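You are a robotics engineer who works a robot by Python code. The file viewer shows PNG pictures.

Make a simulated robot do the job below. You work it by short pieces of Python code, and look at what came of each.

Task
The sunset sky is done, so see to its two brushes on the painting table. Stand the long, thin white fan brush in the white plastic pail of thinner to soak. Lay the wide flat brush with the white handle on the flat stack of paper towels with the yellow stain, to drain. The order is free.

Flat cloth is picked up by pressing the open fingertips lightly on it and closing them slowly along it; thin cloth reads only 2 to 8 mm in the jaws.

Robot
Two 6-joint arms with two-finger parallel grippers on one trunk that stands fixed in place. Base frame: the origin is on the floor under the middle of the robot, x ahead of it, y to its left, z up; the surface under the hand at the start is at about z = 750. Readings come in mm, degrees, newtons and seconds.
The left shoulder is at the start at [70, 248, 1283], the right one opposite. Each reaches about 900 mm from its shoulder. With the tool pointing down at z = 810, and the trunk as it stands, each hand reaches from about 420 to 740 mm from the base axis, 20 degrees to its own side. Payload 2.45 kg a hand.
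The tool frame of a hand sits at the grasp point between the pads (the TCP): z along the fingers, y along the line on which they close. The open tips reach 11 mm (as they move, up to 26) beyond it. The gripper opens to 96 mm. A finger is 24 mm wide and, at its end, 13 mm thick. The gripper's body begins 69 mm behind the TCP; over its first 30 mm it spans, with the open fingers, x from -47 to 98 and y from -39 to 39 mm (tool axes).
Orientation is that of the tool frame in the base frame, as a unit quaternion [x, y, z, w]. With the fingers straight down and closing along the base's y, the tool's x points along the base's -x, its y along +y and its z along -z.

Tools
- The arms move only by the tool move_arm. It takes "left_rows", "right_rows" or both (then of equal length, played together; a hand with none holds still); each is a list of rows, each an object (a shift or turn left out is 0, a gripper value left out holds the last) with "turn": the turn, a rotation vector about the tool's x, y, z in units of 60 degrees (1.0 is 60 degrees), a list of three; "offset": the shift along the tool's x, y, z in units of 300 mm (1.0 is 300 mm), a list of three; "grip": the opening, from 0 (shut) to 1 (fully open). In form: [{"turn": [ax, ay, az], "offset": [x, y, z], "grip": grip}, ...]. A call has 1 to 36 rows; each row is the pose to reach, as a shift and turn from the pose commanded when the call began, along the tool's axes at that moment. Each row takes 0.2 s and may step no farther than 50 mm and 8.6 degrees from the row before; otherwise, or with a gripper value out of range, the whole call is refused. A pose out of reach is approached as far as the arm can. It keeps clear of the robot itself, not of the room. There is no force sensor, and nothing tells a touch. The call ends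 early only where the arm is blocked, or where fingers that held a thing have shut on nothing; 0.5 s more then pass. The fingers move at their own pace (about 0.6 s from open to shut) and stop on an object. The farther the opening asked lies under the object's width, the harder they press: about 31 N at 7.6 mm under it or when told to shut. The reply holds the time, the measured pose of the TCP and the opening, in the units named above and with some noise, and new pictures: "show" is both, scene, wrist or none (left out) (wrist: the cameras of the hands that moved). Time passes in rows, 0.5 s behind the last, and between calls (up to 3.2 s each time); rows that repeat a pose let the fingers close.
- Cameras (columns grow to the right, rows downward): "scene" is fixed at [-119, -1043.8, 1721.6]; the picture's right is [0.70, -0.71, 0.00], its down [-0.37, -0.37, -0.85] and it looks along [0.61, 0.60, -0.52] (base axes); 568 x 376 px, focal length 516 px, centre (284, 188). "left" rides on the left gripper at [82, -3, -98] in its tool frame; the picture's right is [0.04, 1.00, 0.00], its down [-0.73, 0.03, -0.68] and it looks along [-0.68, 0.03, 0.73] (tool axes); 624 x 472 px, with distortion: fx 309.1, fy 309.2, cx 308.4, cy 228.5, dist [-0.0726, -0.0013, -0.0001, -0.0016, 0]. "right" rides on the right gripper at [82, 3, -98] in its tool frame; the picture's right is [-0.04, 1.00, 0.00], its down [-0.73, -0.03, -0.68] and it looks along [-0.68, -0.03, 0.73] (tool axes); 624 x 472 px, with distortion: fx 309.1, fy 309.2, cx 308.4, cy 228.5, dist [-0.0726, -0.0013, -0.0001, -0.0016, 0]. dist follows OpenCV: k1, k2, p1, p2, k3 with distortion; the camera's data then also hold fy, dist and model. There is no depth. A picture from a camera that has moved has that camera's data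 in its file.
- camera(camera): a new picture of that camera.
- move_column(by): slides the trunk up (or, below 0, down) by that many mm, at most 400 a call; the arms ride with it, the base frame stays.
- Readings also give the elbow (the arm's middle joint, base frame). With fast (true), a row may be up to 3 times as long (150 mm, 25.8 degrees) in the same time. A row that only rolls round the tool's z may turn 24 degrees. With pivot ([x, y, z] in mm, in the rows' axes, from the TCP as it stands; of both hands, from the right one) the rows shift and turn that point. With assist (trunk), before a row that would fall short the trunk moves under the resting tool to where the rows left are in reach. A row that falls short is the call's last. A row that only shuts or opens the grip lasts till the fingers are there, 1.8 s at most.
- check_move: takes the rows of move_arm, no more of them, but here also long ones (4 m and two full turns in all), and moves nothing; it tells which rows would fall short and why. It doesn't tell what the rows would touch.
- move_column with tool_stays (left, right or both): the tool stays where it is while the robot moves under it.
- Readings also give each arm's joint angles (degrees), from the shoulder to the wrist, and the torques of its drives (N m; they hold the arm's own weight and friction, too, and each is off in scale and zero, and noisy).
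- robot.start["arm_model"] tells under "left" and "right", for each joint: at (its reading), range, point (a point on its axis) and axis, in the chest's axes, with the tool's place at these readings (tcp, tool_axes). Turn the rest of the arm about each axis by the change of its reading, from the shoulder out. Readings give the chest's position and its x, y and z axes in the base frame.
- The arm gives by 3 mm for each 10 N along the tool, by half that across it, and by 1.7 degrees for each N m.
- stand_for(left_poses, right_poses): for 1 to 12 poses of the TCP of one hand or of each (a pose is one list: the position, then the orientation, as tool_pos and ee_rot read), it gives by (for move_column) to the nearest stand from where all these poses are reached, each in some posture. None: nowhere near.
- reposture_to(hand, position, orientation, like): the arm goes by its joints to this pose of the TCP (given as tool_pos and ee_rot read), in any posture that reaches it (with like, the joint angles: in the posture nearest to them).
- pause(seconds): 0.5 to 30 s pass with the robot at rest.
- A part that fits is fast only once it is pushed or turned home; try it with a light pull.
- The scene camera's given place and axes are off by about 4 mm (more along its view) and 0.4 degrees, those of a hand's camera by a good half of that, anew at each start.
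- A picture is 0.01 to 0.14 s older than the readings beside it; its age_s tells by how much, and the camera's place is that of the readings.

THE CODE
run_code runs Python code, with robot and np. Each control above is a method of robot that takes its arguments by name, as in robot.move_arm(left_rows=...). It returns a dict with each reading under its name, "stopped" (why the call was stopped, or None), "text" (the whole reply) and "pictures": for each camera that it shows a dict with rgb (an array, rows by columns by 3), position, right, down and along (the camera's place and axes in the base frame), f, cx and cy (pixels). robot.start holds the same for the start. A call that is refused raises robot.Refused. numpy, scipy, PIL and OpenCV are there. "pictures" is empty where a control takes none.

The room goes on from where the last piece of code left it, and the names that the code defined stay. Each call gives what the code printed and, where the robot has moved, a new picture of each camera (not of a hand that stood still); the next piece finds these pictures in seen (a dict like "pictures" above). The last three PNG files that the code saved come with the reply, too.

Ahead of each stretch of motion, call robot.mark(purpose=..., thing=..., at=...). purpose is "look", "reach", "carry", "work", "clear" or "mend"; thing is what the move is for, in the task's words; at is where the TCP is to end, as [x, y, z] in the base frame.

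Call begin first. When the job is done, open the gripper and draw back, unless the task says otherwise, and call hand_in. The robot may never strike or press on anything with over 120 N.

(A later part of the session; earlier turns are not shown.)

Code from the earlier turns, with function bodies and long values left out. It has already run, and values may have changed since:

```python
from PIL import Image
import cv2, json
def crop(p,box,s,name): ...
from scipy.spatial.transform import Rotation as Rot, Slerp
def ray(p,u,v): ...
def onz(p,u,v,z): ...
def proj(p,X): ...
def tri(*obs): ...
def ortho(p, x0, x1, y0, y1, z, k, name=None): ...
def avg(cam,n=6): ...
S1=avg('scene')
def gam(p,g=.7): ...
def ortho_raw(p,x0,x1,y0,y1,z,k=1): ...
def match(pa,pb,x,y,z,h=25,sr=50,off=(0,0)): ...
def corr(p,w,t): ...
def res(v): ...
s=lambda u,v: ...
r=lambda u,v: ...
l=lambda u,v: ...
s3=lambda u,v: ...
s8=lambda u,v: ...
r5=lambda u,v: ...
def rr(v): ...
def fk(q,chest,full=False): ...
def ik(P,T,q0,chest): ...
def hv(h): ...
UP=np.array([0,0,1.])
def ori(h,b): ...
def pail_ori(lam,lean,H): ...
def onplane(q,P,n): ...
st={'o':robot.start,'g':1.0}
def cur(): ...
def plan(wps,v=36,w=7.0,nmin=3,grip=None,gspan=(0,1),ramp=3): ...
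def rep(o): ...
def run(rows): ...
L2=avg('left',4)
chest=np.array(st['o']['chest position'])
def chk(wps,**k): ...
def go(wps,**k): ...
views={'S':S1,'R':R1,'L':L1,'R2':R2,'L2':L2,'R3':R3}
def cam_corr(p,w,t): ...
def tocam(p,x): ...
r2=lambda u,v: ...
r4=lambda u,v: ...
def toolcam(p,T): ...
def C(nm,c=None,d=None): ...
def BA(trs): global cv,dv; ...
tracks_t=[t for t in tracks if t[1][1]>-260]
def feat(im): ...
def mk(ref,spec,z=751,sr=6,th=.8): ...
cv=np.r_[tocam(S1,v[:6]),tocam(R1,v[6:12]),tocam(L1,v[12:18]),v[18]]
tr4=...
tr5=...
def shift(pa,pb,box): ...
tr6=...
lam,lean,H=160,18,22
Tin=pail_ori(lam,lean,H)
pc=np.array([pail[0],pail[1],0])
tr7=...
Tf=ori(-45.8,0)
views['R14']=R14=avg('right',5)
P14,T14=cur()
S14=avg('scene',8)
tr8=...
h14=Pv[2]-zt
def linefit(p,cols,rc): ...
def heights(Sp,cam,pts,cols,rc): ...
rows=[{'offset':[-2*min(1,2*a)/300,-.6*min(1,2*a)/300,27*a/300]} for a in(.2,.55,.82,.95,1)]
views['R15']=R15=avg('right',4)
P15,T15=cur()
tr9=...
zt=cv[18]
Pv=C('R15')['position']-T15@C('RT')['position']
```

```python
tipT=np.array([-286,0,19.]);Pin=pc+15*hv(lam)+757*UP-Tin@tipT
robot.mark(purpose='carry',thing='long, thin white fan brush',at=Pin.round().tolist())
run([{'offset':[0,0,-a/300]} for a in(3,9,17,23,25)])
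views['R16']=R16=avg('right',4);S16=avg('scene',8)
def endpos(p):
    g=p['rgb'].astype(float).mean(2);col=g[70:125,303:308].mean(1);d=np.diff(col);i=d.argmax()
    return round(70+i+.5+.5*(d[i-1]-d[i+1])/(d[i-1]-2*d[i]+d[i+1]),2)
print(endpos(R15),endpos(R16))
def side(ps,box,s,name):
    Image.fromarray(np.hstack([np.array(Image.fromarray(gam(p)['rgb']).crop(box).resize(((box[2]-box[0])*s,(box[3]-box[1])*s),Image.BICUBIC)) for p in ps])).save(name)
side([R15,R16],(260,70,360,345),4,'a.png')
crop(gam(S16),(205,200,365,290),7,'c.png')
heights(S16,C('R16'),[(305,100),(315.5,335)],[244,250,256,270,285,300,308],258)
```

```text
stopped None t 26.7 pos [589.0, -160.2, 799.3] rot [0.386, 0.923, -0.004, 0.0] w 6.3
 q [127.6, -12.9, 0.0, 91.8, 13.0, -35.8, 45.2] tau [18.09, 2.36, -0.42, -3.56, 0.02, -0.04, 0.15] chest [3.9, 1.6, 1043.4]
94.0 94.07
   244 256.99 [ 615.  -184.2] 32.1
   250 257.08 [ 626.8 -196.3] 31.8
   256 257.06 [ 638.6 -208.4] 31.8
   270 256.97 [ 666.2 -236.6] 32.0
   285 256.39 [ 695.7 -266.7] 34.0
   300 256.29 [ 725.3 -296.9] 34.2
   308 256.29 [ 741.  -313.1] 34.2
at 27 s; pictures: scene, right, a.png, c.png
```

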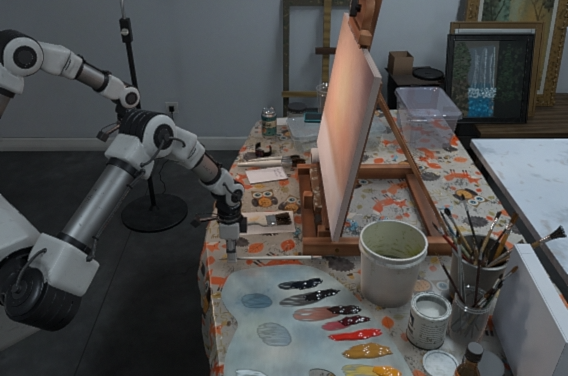

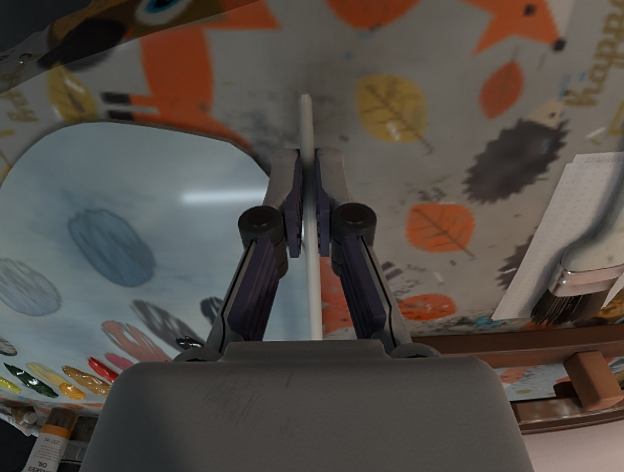

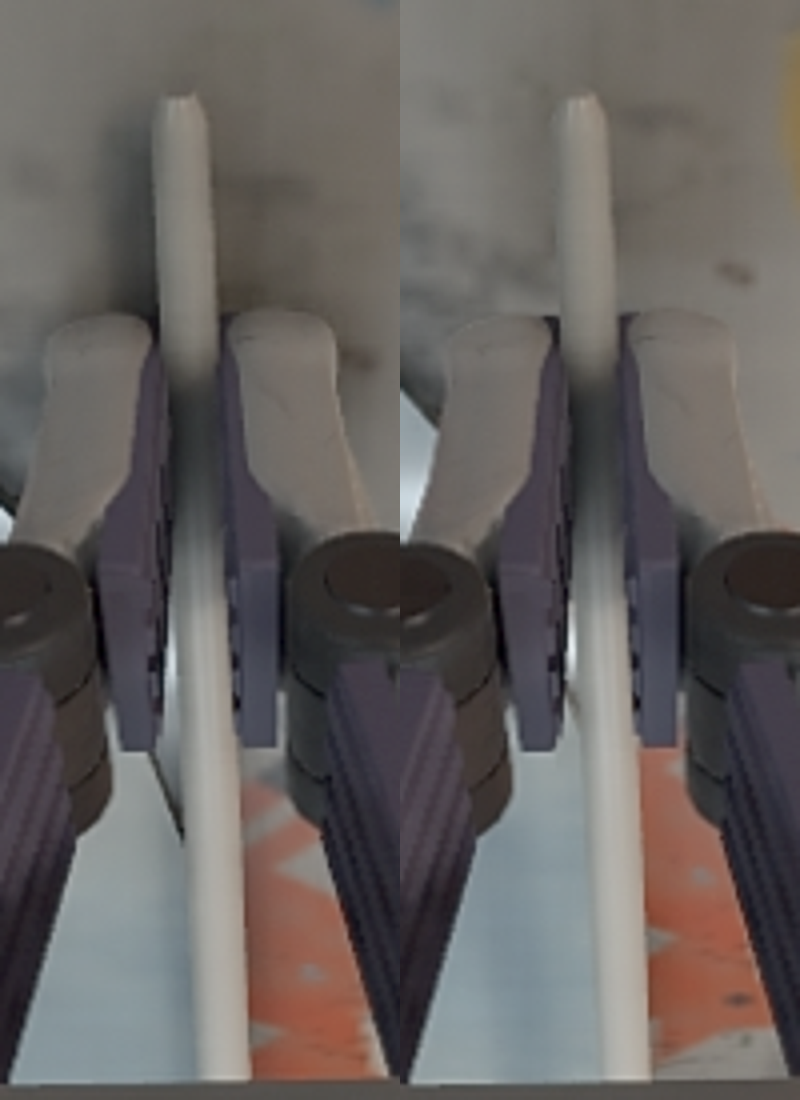

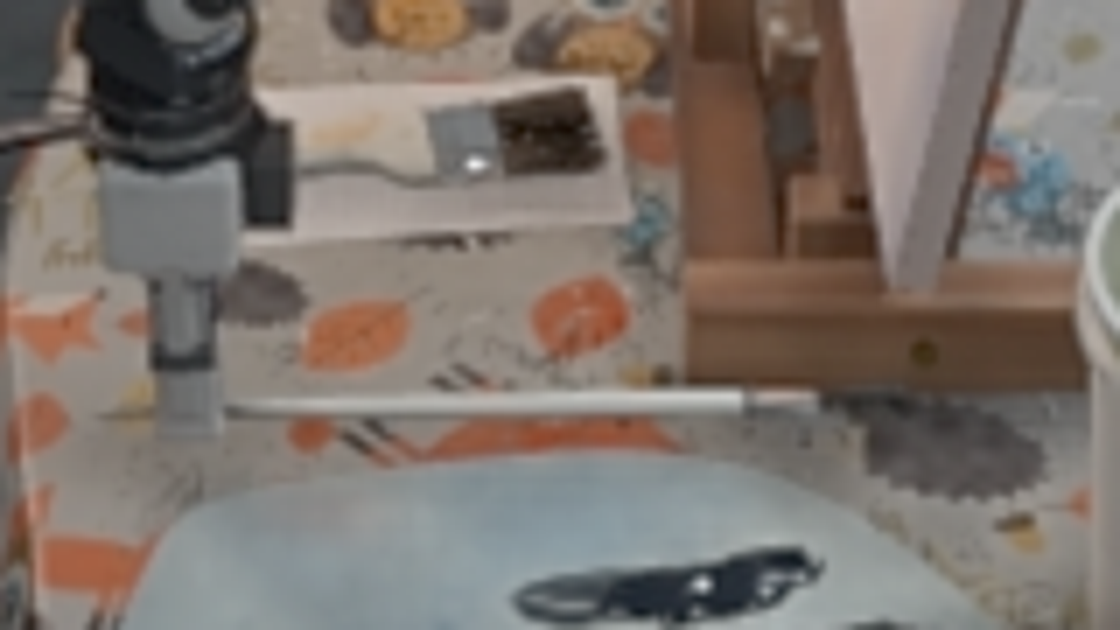

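```python
pc=np.array([815,-527,0.]);lam,lean,H=152,25.5,30
tipT=np.array([-290,0,15.]);endT=np.array([36,0,19.5])
Tin=pail_ori(lam,lean,H);Pin=pc-8*hv(lam)+756*UP-Tin@tipT
Pov=pc+22*hv(lam)+945*UP-Tin@tipT
print(Pin,Pov)
cc=np.array([797,-349.4,826.]);ct=np.array([853,-402,1298.]);cu=(ct-cc)/np.linalg.norm(ct-cc);cn=hv(47);cb=np.cross(cn,cu)
def dcanvas(X):
    q=(X-cc)@np.stack([cn,cu,cb],1);lo=np.zeros(3);hi=np.array([610,480,20]);return np.linalg.norm(q-np.clip(q,lo,hi),axis=1).min()
def dpail(X):
    r_=np.linalg.norm(X[:,:2]-pc[:2],axis=1);return np.hypot(np.maximum(r_-86,0),np.maximum(X[:,2]-919,0)).min()
body=np.array([[x,y,z] for x in(-50,0,100,150) for y in(-45,45) for z in(-69,-120,-170)]+[[x,y,26] for x in(-12,12) for y in(-20,20)])
P,T=cur();sl=Slerp([0,1],Rot.from_matrix([T,Tin]));M=lambda u:sl(u).as_matrix()
def bytip(tp,u): return (np.array(tp,float)-M(u)@tipT,M(u))
print('tip now',P+T@tipT)
wps=[bytip([765,-378,805],.12),bytip([735,-410,865],.45),bytip([738,-455,948],.8),(Pov,Tin)]
rows,poses=plan(wps,v=30,w=5.5,ramp=4);q=st['o']['right_joint angles']
for p_,t_ in poses:
    B=p_+np.linspace(endT,tipT,40)@t_.T;Hh=p_+body@t_.T;q,e=ik(p_,t_,q,chest)
    print(p_,'tip',B[-1],'canvas',round(dcanvas(B)),round(dcanvas(Hh)),'pail',round(dpail(B)),q)
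print(robot.check_move(right_rows=rows)['text'],chk(wps+[(Pin,Tin),(Pin-100*hv(H)+20*UP,Tin)]))
```

```text
[ 699.2 -479.4 1014.1] [ 672.7 -465.3 1203.1]
tip now [ 792.6 -366.8  785.2]
[ 588.4 -159.3  803.8] tip [ 789.9 -367.7  787. ] canvas 42 234 pail 75 [127.4 -12.4   0.   91.4  14.1 -36.   44.5]
[ 587.3 -157.8  813. ] tip [ 784.6 -369.7  790.6] canvas 41 235 pail 74 [128.9 -11.7   0.   92.8  17.6 -35.5  42.1]
[ 586.1 -156.1  827. ] tip [ 777.  -372.7  795.8] canvas 43 237 pail 73 [131.  -10.4   0.   94.8  22.7 -34.9  38.6]
[ 585.2 -155.1  846.1] tip [ 767.8 -376.7  802.6] canvas 46 238 pail 72 [133.6  -8.5   0.   97.1  29.  -34.5  34.1]
[ 585.5 -155.5  866. ] tip [ 759.9 -380.8  809.8] canvas 51 237 pail 70 [136.1  -6.3   0.   99.   34.7 -34.6  30.2]
[ 587.2 -157.8  886.7] tip [ 753.6 -385.4  817.2] canvas 57 235 pail 68 [138.4  -3.7   0.  100.5  39.4 -35.   27.1]
[ 590.  -161.8  907.9] tip [ 748.7 -390.3  824.8] canvas 63 231 pail 66 [140.6  -0.9   0.  101.5  43.3 -35.6  24.6]
[ 593.6 -167.2  929.5] tip [ 744.9 -395.3  832.6] canvas 69 226 pail 63 [142.6   2.1   0.  102.3  46.6 -36.3  22.8]
[ 597.6 -173.7  951.3] tip [ 742.  -399.9  840.5] canvas 74 221 pail 61 [144.4   5.2   0.  102.7  49.4 -37.1  21.6]
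[ 601.7 -181.   973.1] tip [ 739.6 -404.1  848.4] canvas 78 216 pail 58 [146.2   8.3   0.  103.1  52.  -37.8  20.6]
[ 605.5 -188.9  994.7] tip [ 737.5 -407.4  856.2] canvas 82 212 pail 57 [148.   11.3   0.  103.3  54.5 -38.4  19.9]
[ 608.8 -197.1 1015.9] tip [ 735.3 -409.8  864. ] canvas 85 209 pail 56 [149.6  14.2   0.  103.6  57.2 -39.   19.2]
[ 611.3 -206.3 1037.9] tip [ 733.1 -411.9  872.9] canvas 89 207 pail 55 [151.4  17.    0.  103.9  59.6 -39.4  18.8]
[ 613.4 -218.1 1062.3] tip [ 731.1 -415.4  884.7] canvas 93 206 pail 54 [153.5  20.1   0.  103.9  61.3 -39.8  19.3]
[ 615.3 -232.  1087.6] tip [ 729.6 -419.9  898. ] canvas 97 206 pail 51 [155.6  23.2   0.  103.6  62.5 -40.2  20.3]
[ 617.1 -247.4 1112.1] tip [ 728.8 -425.2  911.5] canvas 101 207 pail 47 [157.6  26.3   0.  103.1  63.5 -40.4  21.6]
[ 619.  -264.5 1135.4] tip [ 728.8 -431.2  924.5] canvas 105 209 pail 43 [159.4  29.4   0.  102.3  64.6 -40.4  22.8]
[ 621.2 -283.4 1156.5] tip [ 729.9 -437.8  935.9] canvas 108 207 pail 41 [160.9  32.4   0.  101.5  66.  -40.4  23.6]
[ 623.8 -303.3 1173.5] tip [ 732.1 -444.7  944.2] canvas 111 197 pail 40 [162.   35.4   0.  100.7  68.1 -40.3  23.7]
[ 627.1 -324.  1185.1] tip [ 735.8 -451.7  948.1] canvas 114 188 pail 37 [162.6  38.4   0.  100.   70.9 -40.2  22.7]
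[ 631.5 -345.6 1190.9] tip [ 741.3 -459.2  947.3] canvas 115 178 pail 32 [162.5  41.3   0.   99.2  74.4 -40.4  20.7]
[ 638.6 -370.3 1195.5] tip [ 750.3 -469.4  946.4] canvas 117 167 pail 27 [161.6  43.8   0.   97.6  77.9 -41.5  19.2]
[ 647.7 -397.4 1199.2] tip [ 762.1 -481.9  946. ] canvas 120 158 pail 27 [160.1  45.8   0.   95.   81.1 -43.3  18.5]
[ 657.6 -424.6 1201.6] tip [ 775.  -495.4  945.7] canvas 124 154 pail 27 [158.   47.1   0.   91.8  84.3 -45.5  18.6]
[ 665.2 -444.9 1202.7] tip [ 785.2 -505.9  945.4] canvas 128 154 pail 26 [156.1  47.8   0.   89.2  86.7 -47.5  19. ]
[ 670.2 -458.5 1203. ] tip [ 792.1 -513.   945.2] canvas 132 156 pail 26 [154.7  48.1   0.   87.3  88.3 -48.8  19.4]
[ 672.7 -465.3 1203.1] tip [ 795.6 -516.7  945. ] canvas 134 156 pail 26 [154.   48.2   0.   86.4  89.2 -49.5  19.7]
every row is in reach every row is in reach
at 27 s; pictures: scene
```

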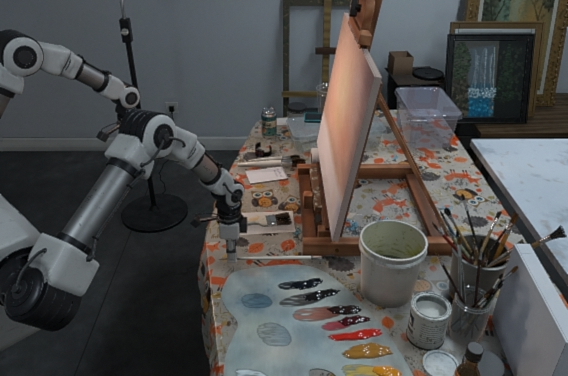

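```python
wps=[bytip([765,-378,805],.12),bytip([735,-410,868],.45),bytip([738,-455,950],.8),(Pov+5*UP,Tin)]
robot.mark(purpose='carry',thing='long, thin white fan brush',at=Pin.round().tolist())
go(wps,v=30,w=5.5,ramp=4)
views['R17']=R17=avg('right',4);S17=avg('scene',8);P17,T17=cur()
print(endpos(R17))
def overlay(p,cam,box,s,name,pts):
    im=np.array(Image.fromarray(gam(p)['rgb']).crop(box).resize(((box[2]-box[0])*s,(box[3]-box[1])*s),Image.BICUBIC))
    for u,v_ in proj(cam,pts): cv2.circle(im,(int((u+.5-box[0])*s),int((v_+.5-box[1])*s)),2,(0,255,0),-1)
    Image.fromarray(im).save(name)
ring=np.array([pc+83.5*hv(a)+918*UP for a in range(0,360,15)])
bp=P17+np.linspace(endT,tipT,8)@T17.T
overlay(S17,C('S'),(280,80,470,310),5,'a.png',np.vstack([ring,bp]))
side([R15,R17],(260,70,360,345),4,'b.png')
```

```text
27 rows: every row is in reach
stopped None t 33.1 pos [671.7, -468.1, 1205.5] rot [0.554, 0.264, 0.788, -0.058] w 6.3
 q [155.9, 49.0, 0.0, 87.4, 88.5, -48.3, 19.5] tau [13.15, -13.54, -0.48, -3.7, 0.98, -0.86, 0.09] chest [4.3, -3.1, 1042.5]
91.64
at 33 s; pictures: scene, right, a.png, b.png
```

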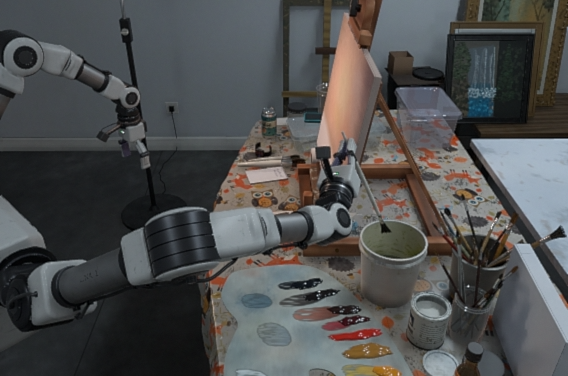

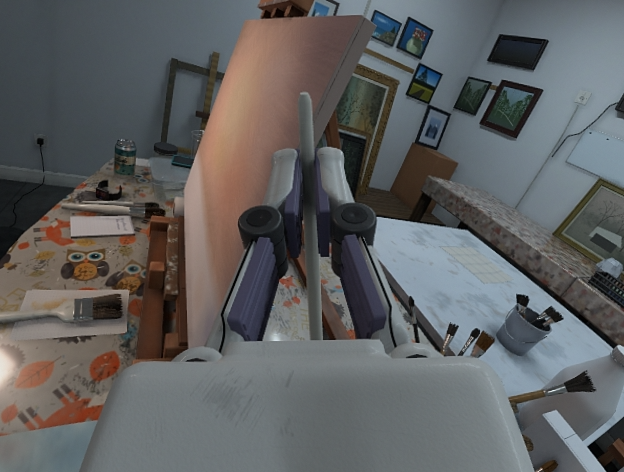

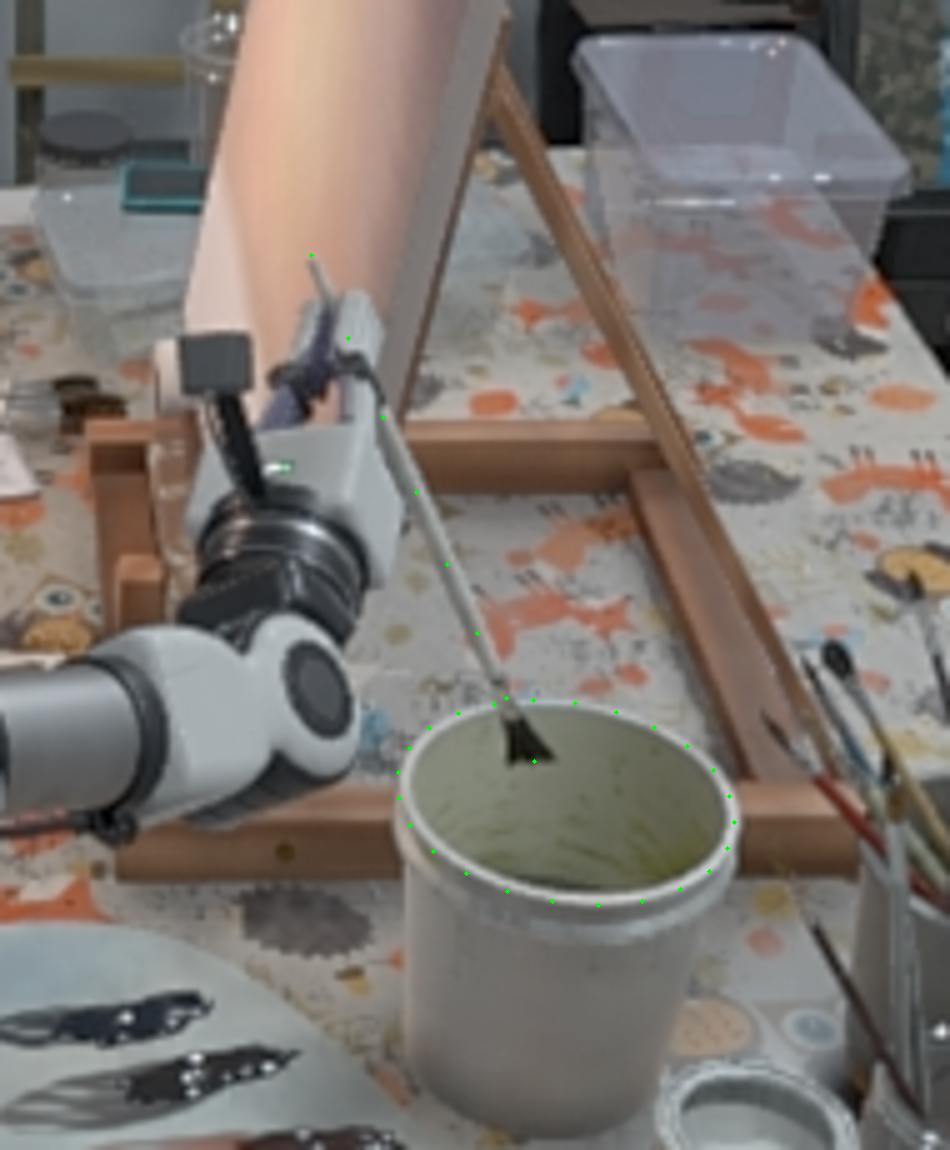

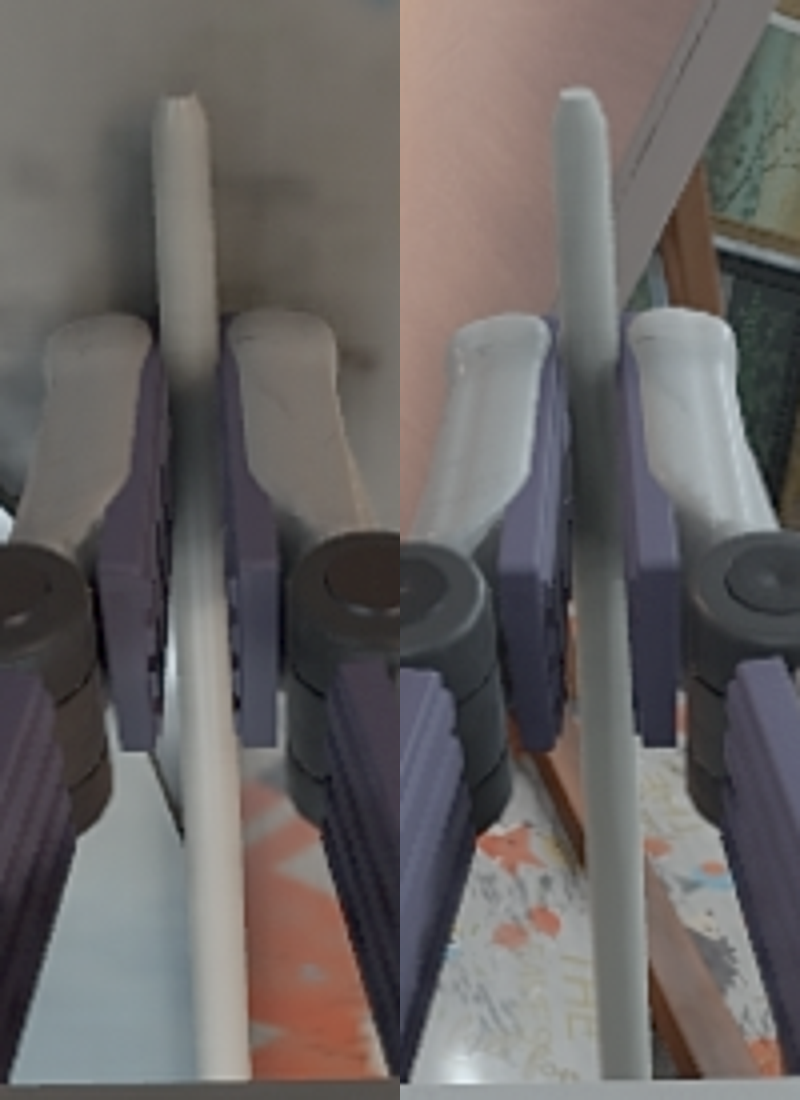

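```python
Pin=pc-8*hv(lam)+761*UP-Tin@tipT
robot.mark(purpose='carry',thing='long, thin white fan brush',at=Pin.round().tolist())
go([(Pin+45*UP+1*hv(lam),Tin),(Pin,Tin)],v=28,ramp=4)
views['R18']=R18=avg('right',4);S18=avg('scene',8);P18,T18=cur()
print(endpos(R18),'tip',P18+T18@tipT)
bp=P18+np.linspace(endT,tipT,8)@T18.T
overlay(S18,C('S'),(280,130,470,320),5,'a.png',np.vstack([ring,bp]))
side([R17,R18],(260,70,360,345),4,'b.png')
overlay(R18,C('R18'),(0,0,624,472),2,'c.png',np.vstack([ring,bp]))
```

```text
10 rows: every row is in reach
stopped None t 35.4 pos [698.7, -478.2, 1018.6] rot [0.551, 0.265, 0.789, -0.058] w 6.3
 q [127.5, 46.4, 0.0, 81.2, 100.2, -70.2, 6.1] tau [14.66, -9.1, -0.4, -3.39, 0.74, -0.75, 0.18] chest [4.2, -2.8, 1042.6]
91.62 tip [ 823.2 -529.1  761.2]
at 35 s; pictures: scene, right, a.png, b.png, c.png
```

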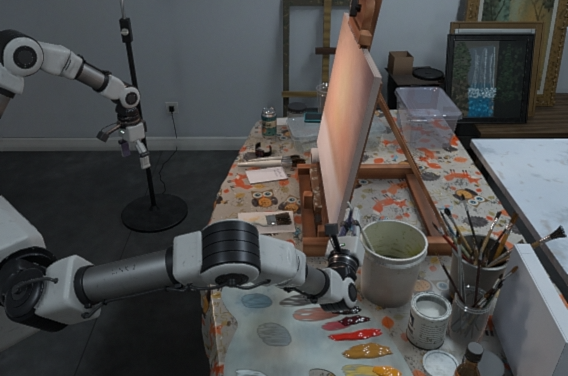

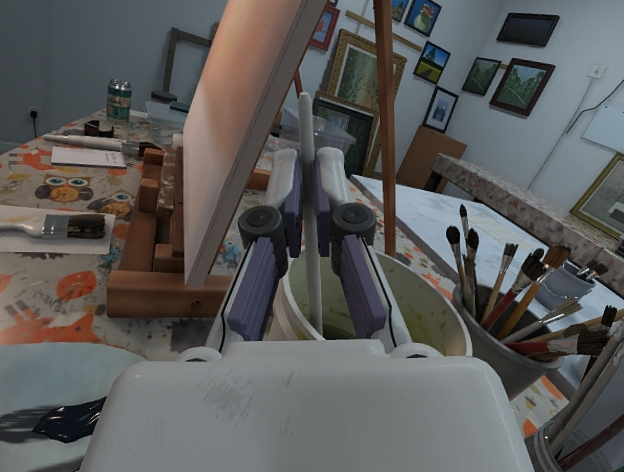

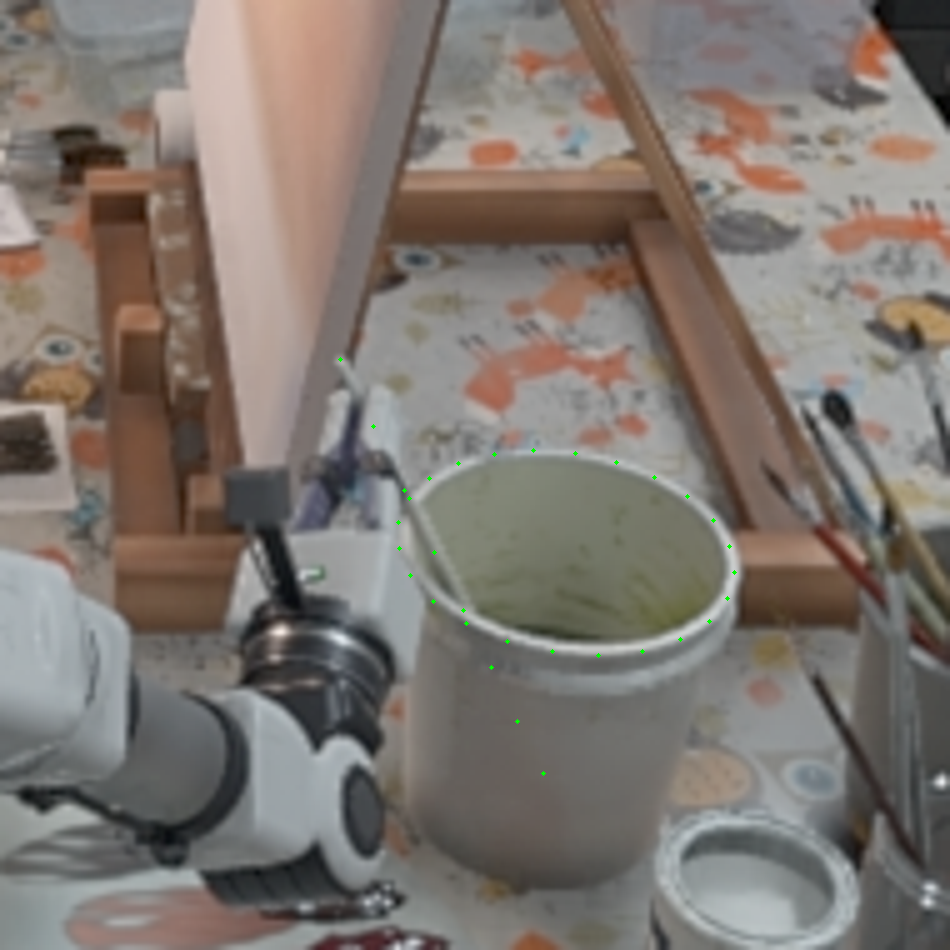

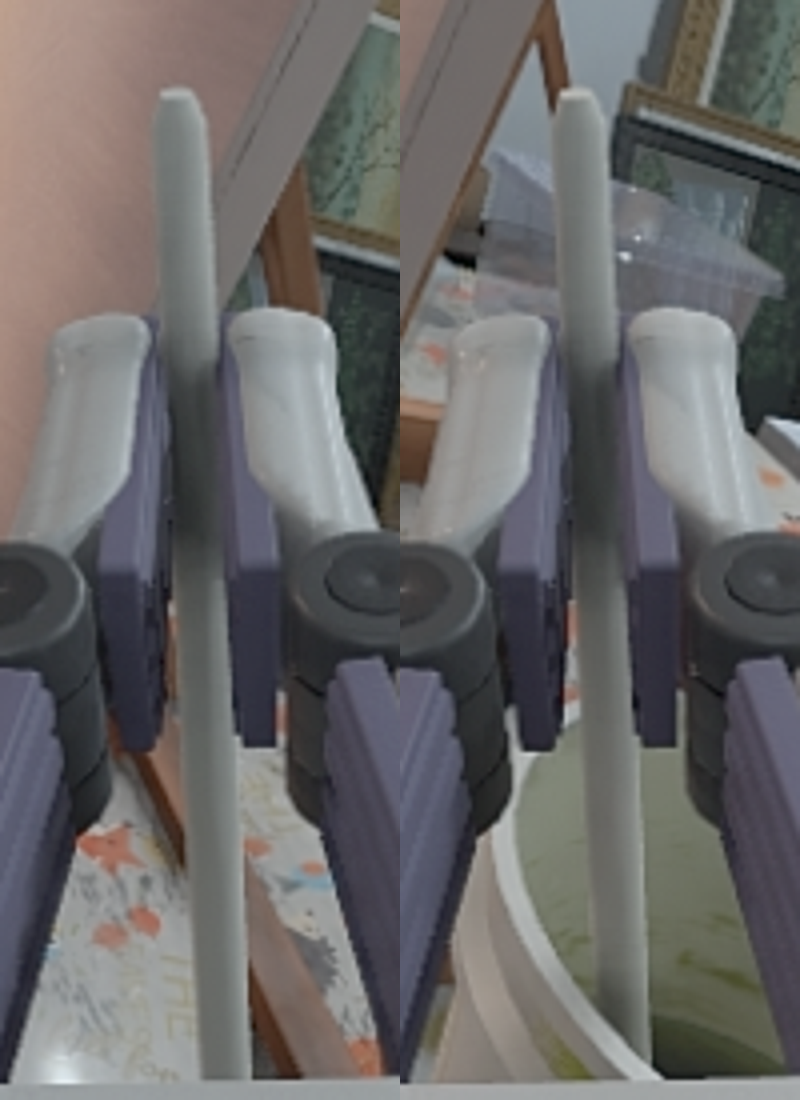

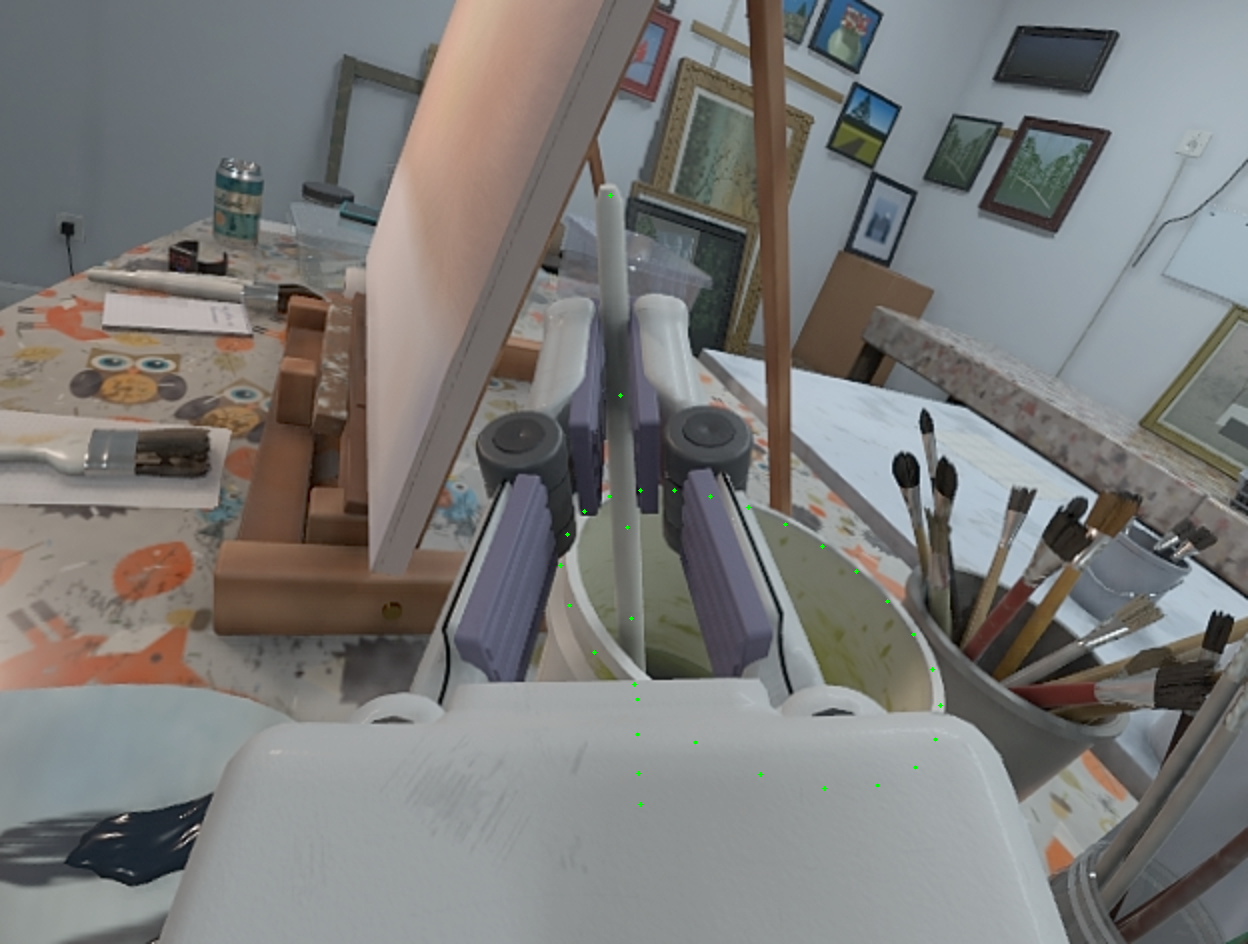

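```python
d=(T18.T@np.array([0,0,-4.])/300).tolist()
robot.mark(purpose='carry',thing='long, thin white fan brush',at=(P18-4*UP).round().tolist())
run([{'offset':[x*.6 for x in d]},{'offset':d},{'offset':d,'grip':.17},{'offset':d,'grip':.55}])
R19=avg('right',3);S19=avg('scene',6)
crop(gam(R19),(150,30,500,380),3,'a.png')
crop(gam(S19),(280,130,470,320),5,'b.png')
```

```text
stopped None t 36.7 pos [700.1, -478.9, 1014.8] rot [0.554, 0.265, 0.787, -0.058] w 52.7
 q [127.1, 46.3, 0.0, 81.0, 100.0, -70.2, 6.2] tau [16.06, -9.14, -0.44, -3.41, 0.73, -1.08, 0.11] chest [4.8, -3.1, 1042.5]
at 37 s; pictures: scene, right, a.png, b.png
```

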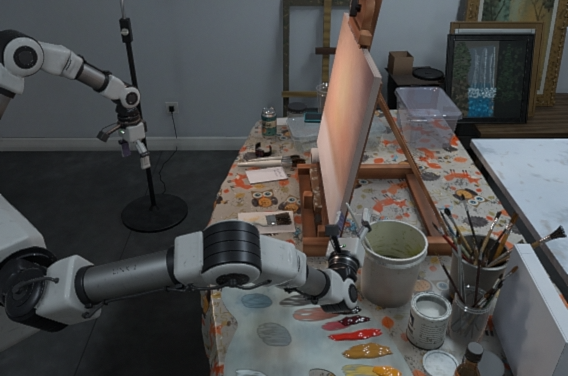

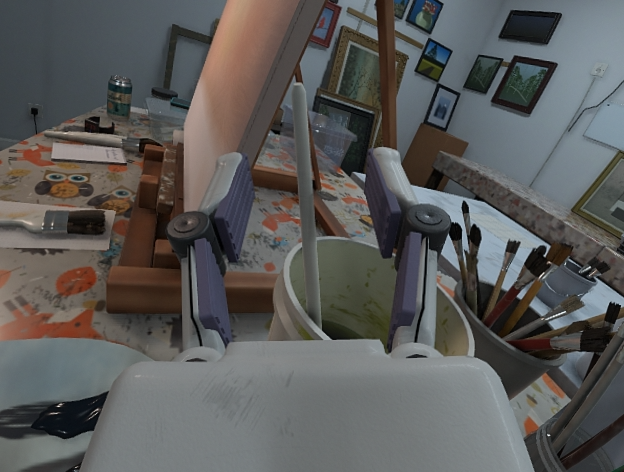

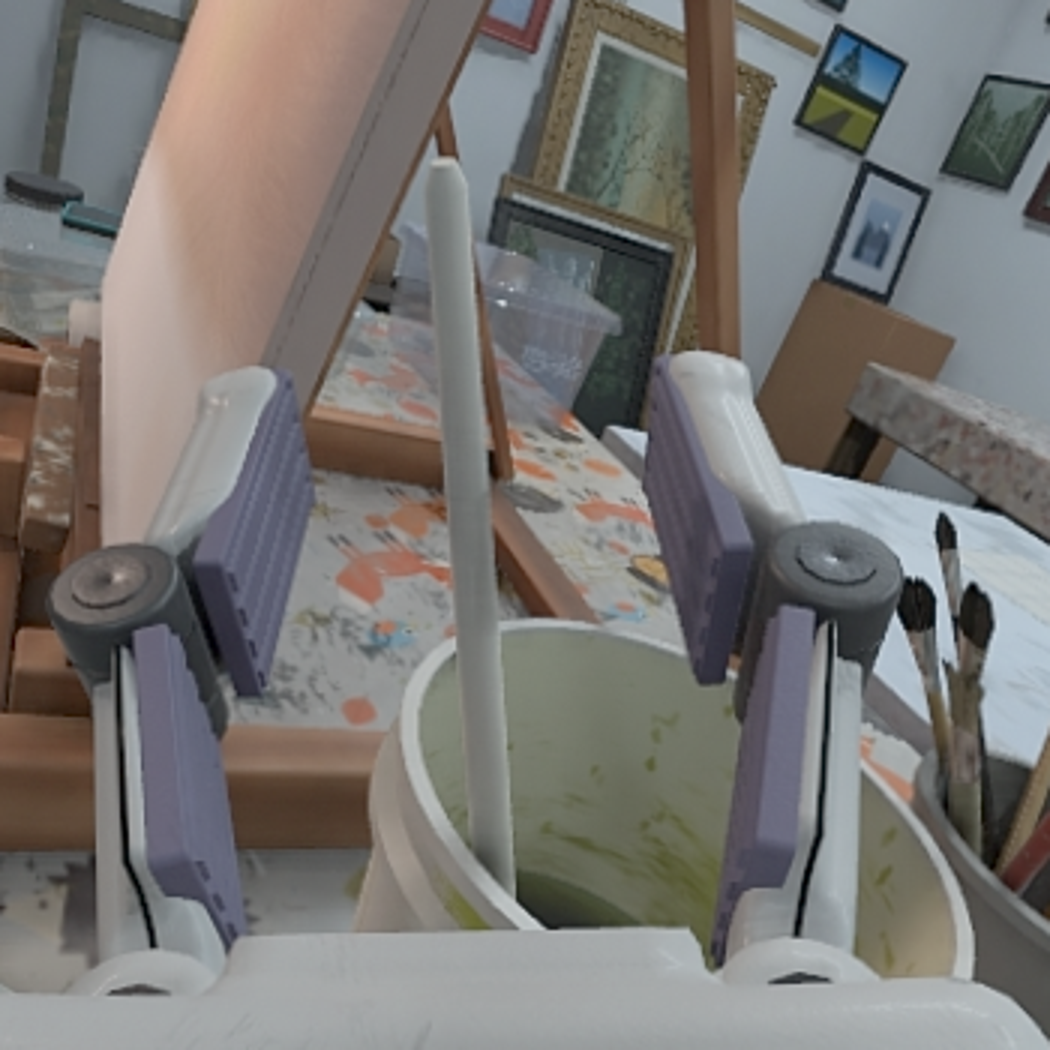

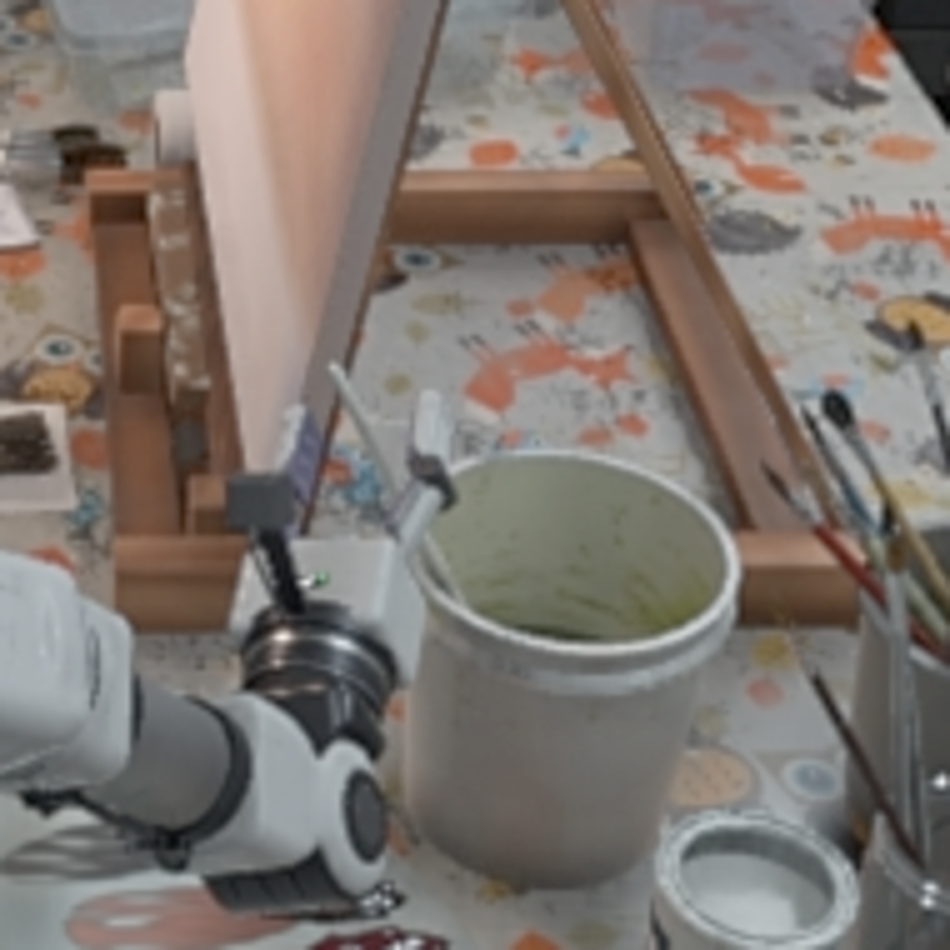

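```python
P,T=cur();Pb=P-115*T[:,2]+75*T[:,0]
robot.mark(purpose='clear',thing='long, thin white fan brush',at=Pb.round().tolist())
go([(P-45*T[:,2]+15*T[:,0],T),(Pb,T)],v=28,grip=1.0,gspan=(0,.7))
R20=avg('right',4);S20=avg('scene',8)
crop(gam(R20),(0,0,624,400),2,'a.png')
side([S1,S20],(200,100,520,376),3,'b.png')
L20=avg('left',4);side([L2,L20],(0,120,200,320),3,'c.png')
```

```text
8 rows: right hand would fall short: row 7, 8 (row 7: joint 1 at its end (1 is at the shoulder); short by 7.0 mm and 0.0 degrees; the last pose is in reach with the trunk moved by 100.0 mm; with assist the robot looks for a place from which the rows are in reach)
Traceback (most recent call last):
  File "code34", line 4, in <module>
    go([(P-45*T[:,2]+15*T[:,0],T),(Pb,T)],v=28,grip=1.0,gspan=(0,.7))
    ~~^^^^^^^^^^^^^^^^^^^^^^^^^^^^^^^^^^^^^^^^^^^^^^^^^^^^^^^^^^^^^^^
  File "code10", line 5, in go
    if 'every row is in reach' not in ck: raise RuntimeError('not moved')
                                          ^^^^^^^^^^^^^^^^^^^^^^^^^^^^^^^
RuntimeError: not moved
at 37 s; pictures: scene
```

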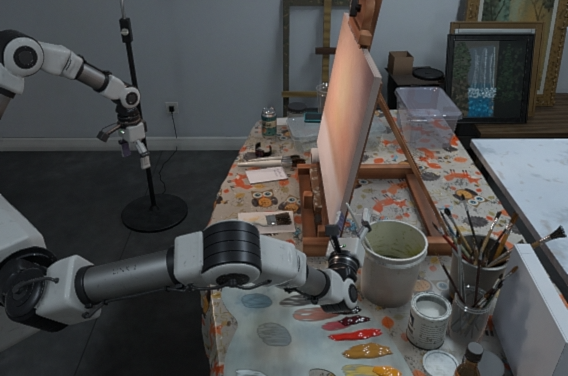

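```python
P,T=cur();Pb=P-110*T[:,2]+40*T[:,0]
robot.mark(purpose='clear',thing='long, thin white fan brush',at=Pb.round().tolist())
go([(Pb,T)],v=28,grip=1.0,gspan=(0,.7))
R20=avg('right',4);S20=avg('scene',8)
crop(gam(R20),(0,0,624,400),2,'a.png')
side([S1,S20],(200,100,520,376),3,'b.png')
L20=avg('left',4);side([L2,L20],(0,120,200,320),3,'c.png')
```

```text
7 rows: every row is in reach
stopped None t 39.3 pos [591.1, -524.5, 1023.8] rot [0.555, 0.265, 0.786, -0.059] w 96.2
 q [157.6, 79.5, 0.0, 94.8, 63.3, -44.5, 11.8] tau [9.02, -17.69, -0.45, -0.47, 0.68, -1.12, 0.15] chest [3.8, -3.6, 1042.5]
at 39 s; pictures: scene, right, a.png, b.png, c.png
```

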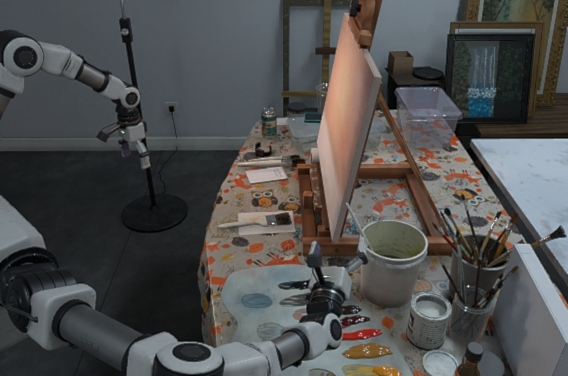

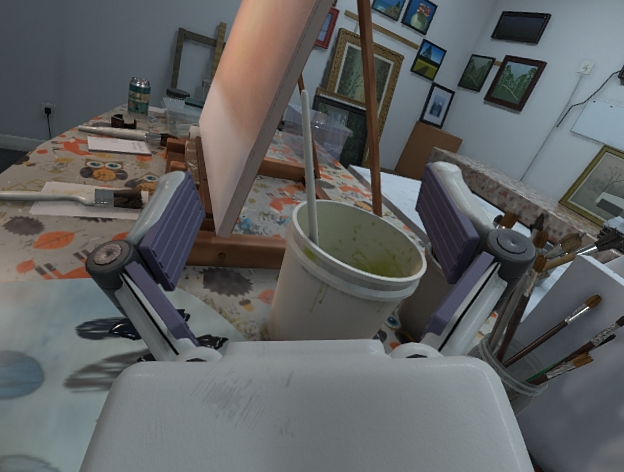

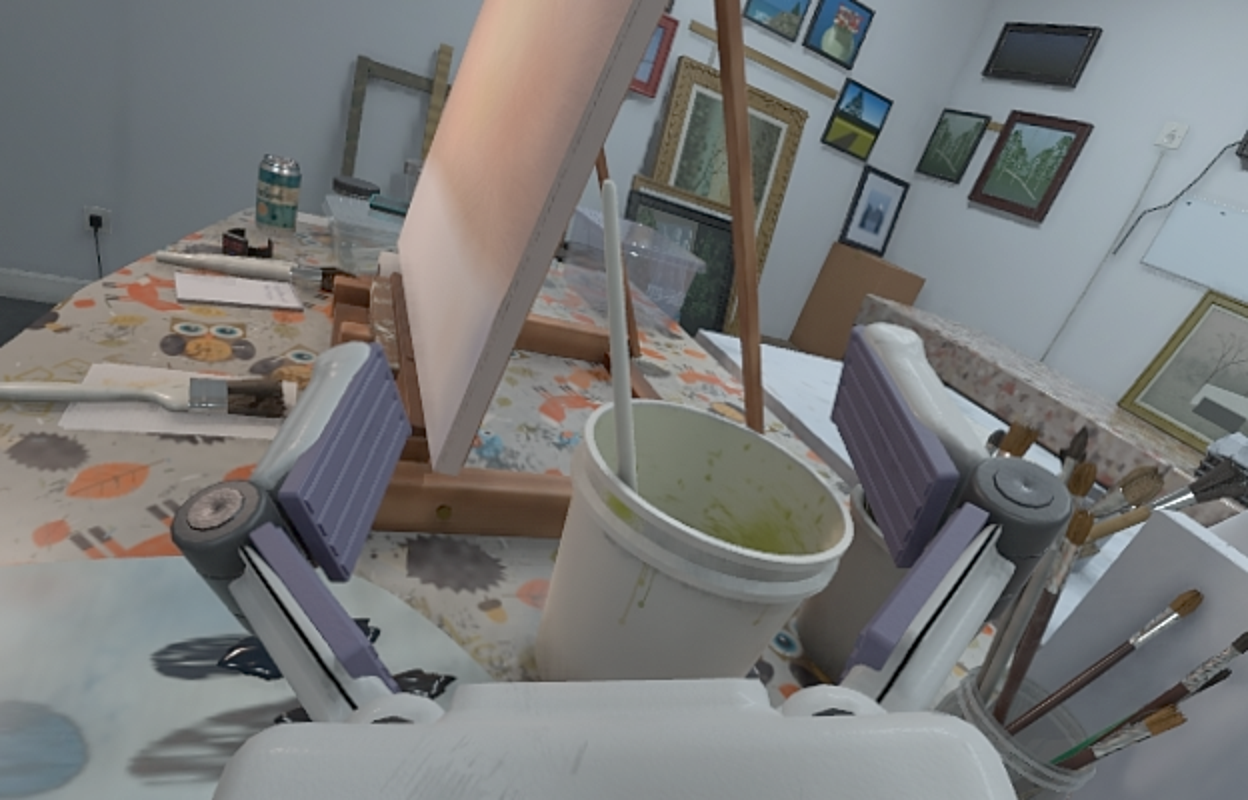

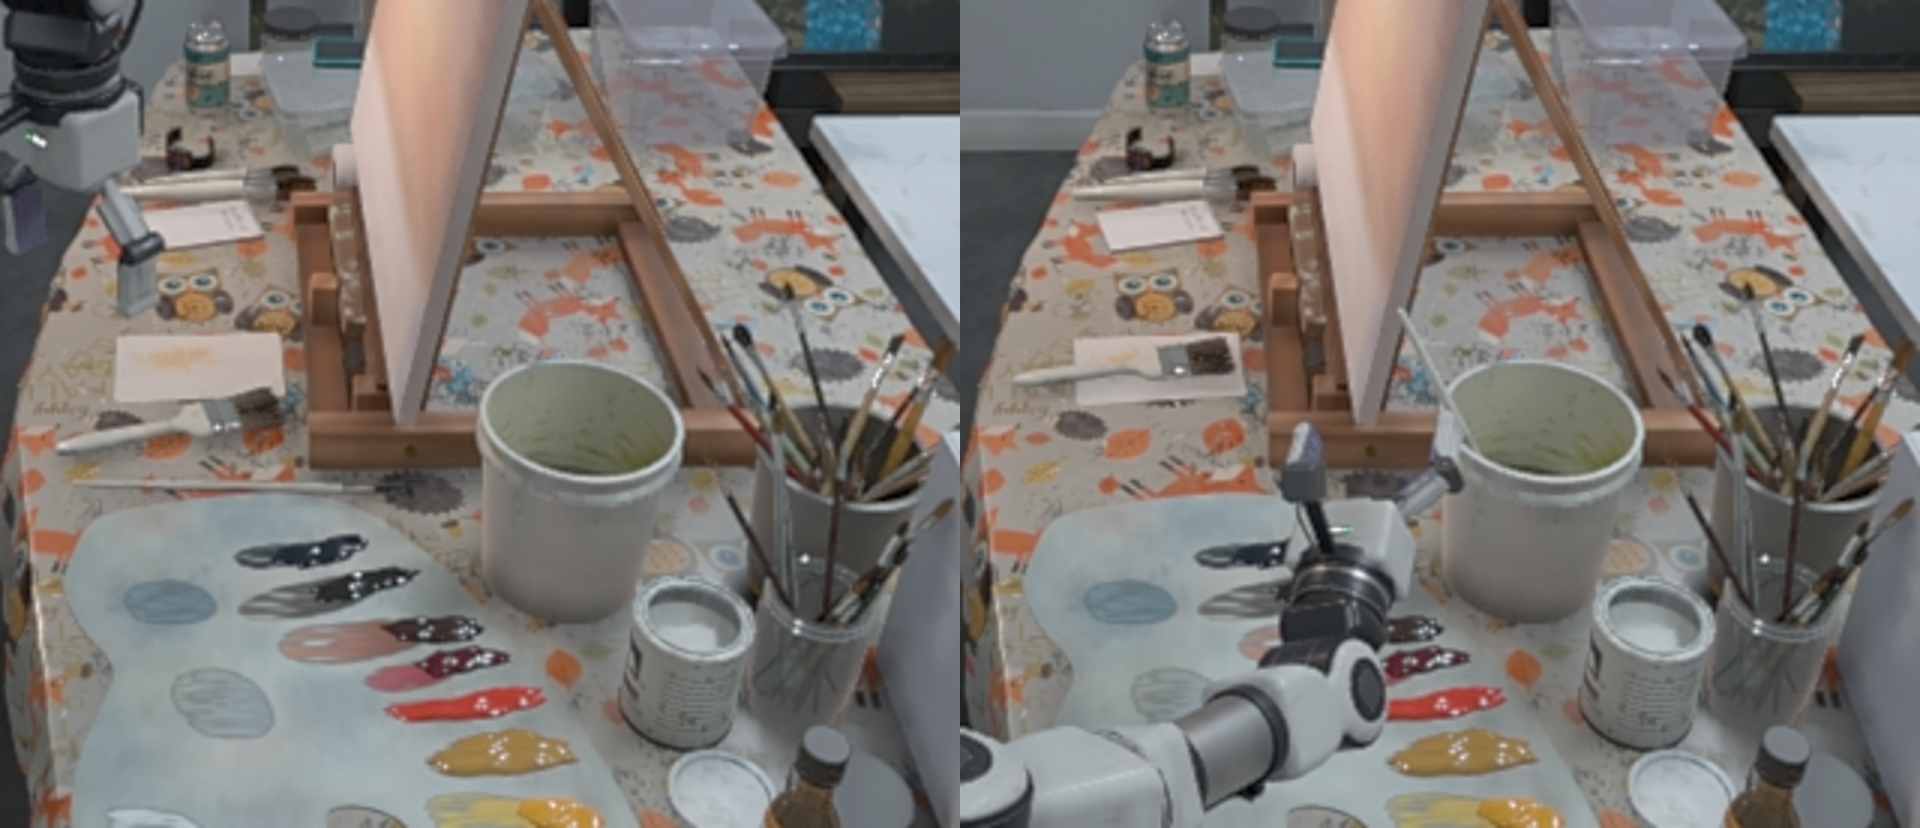

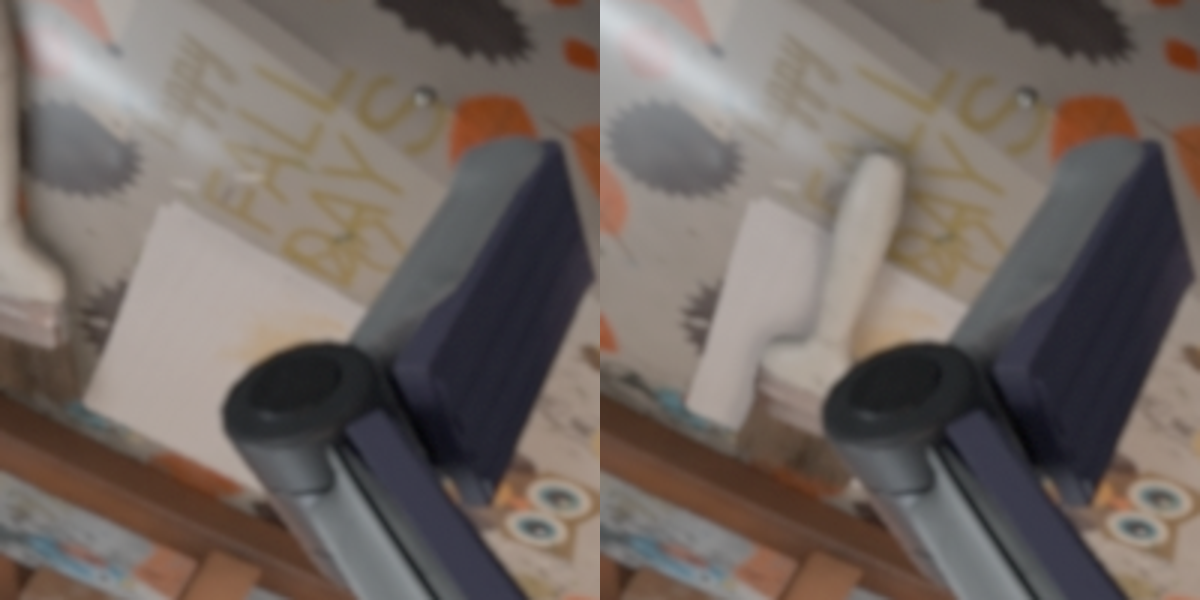

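Request:
hand_in()

```text
Handed in.
```

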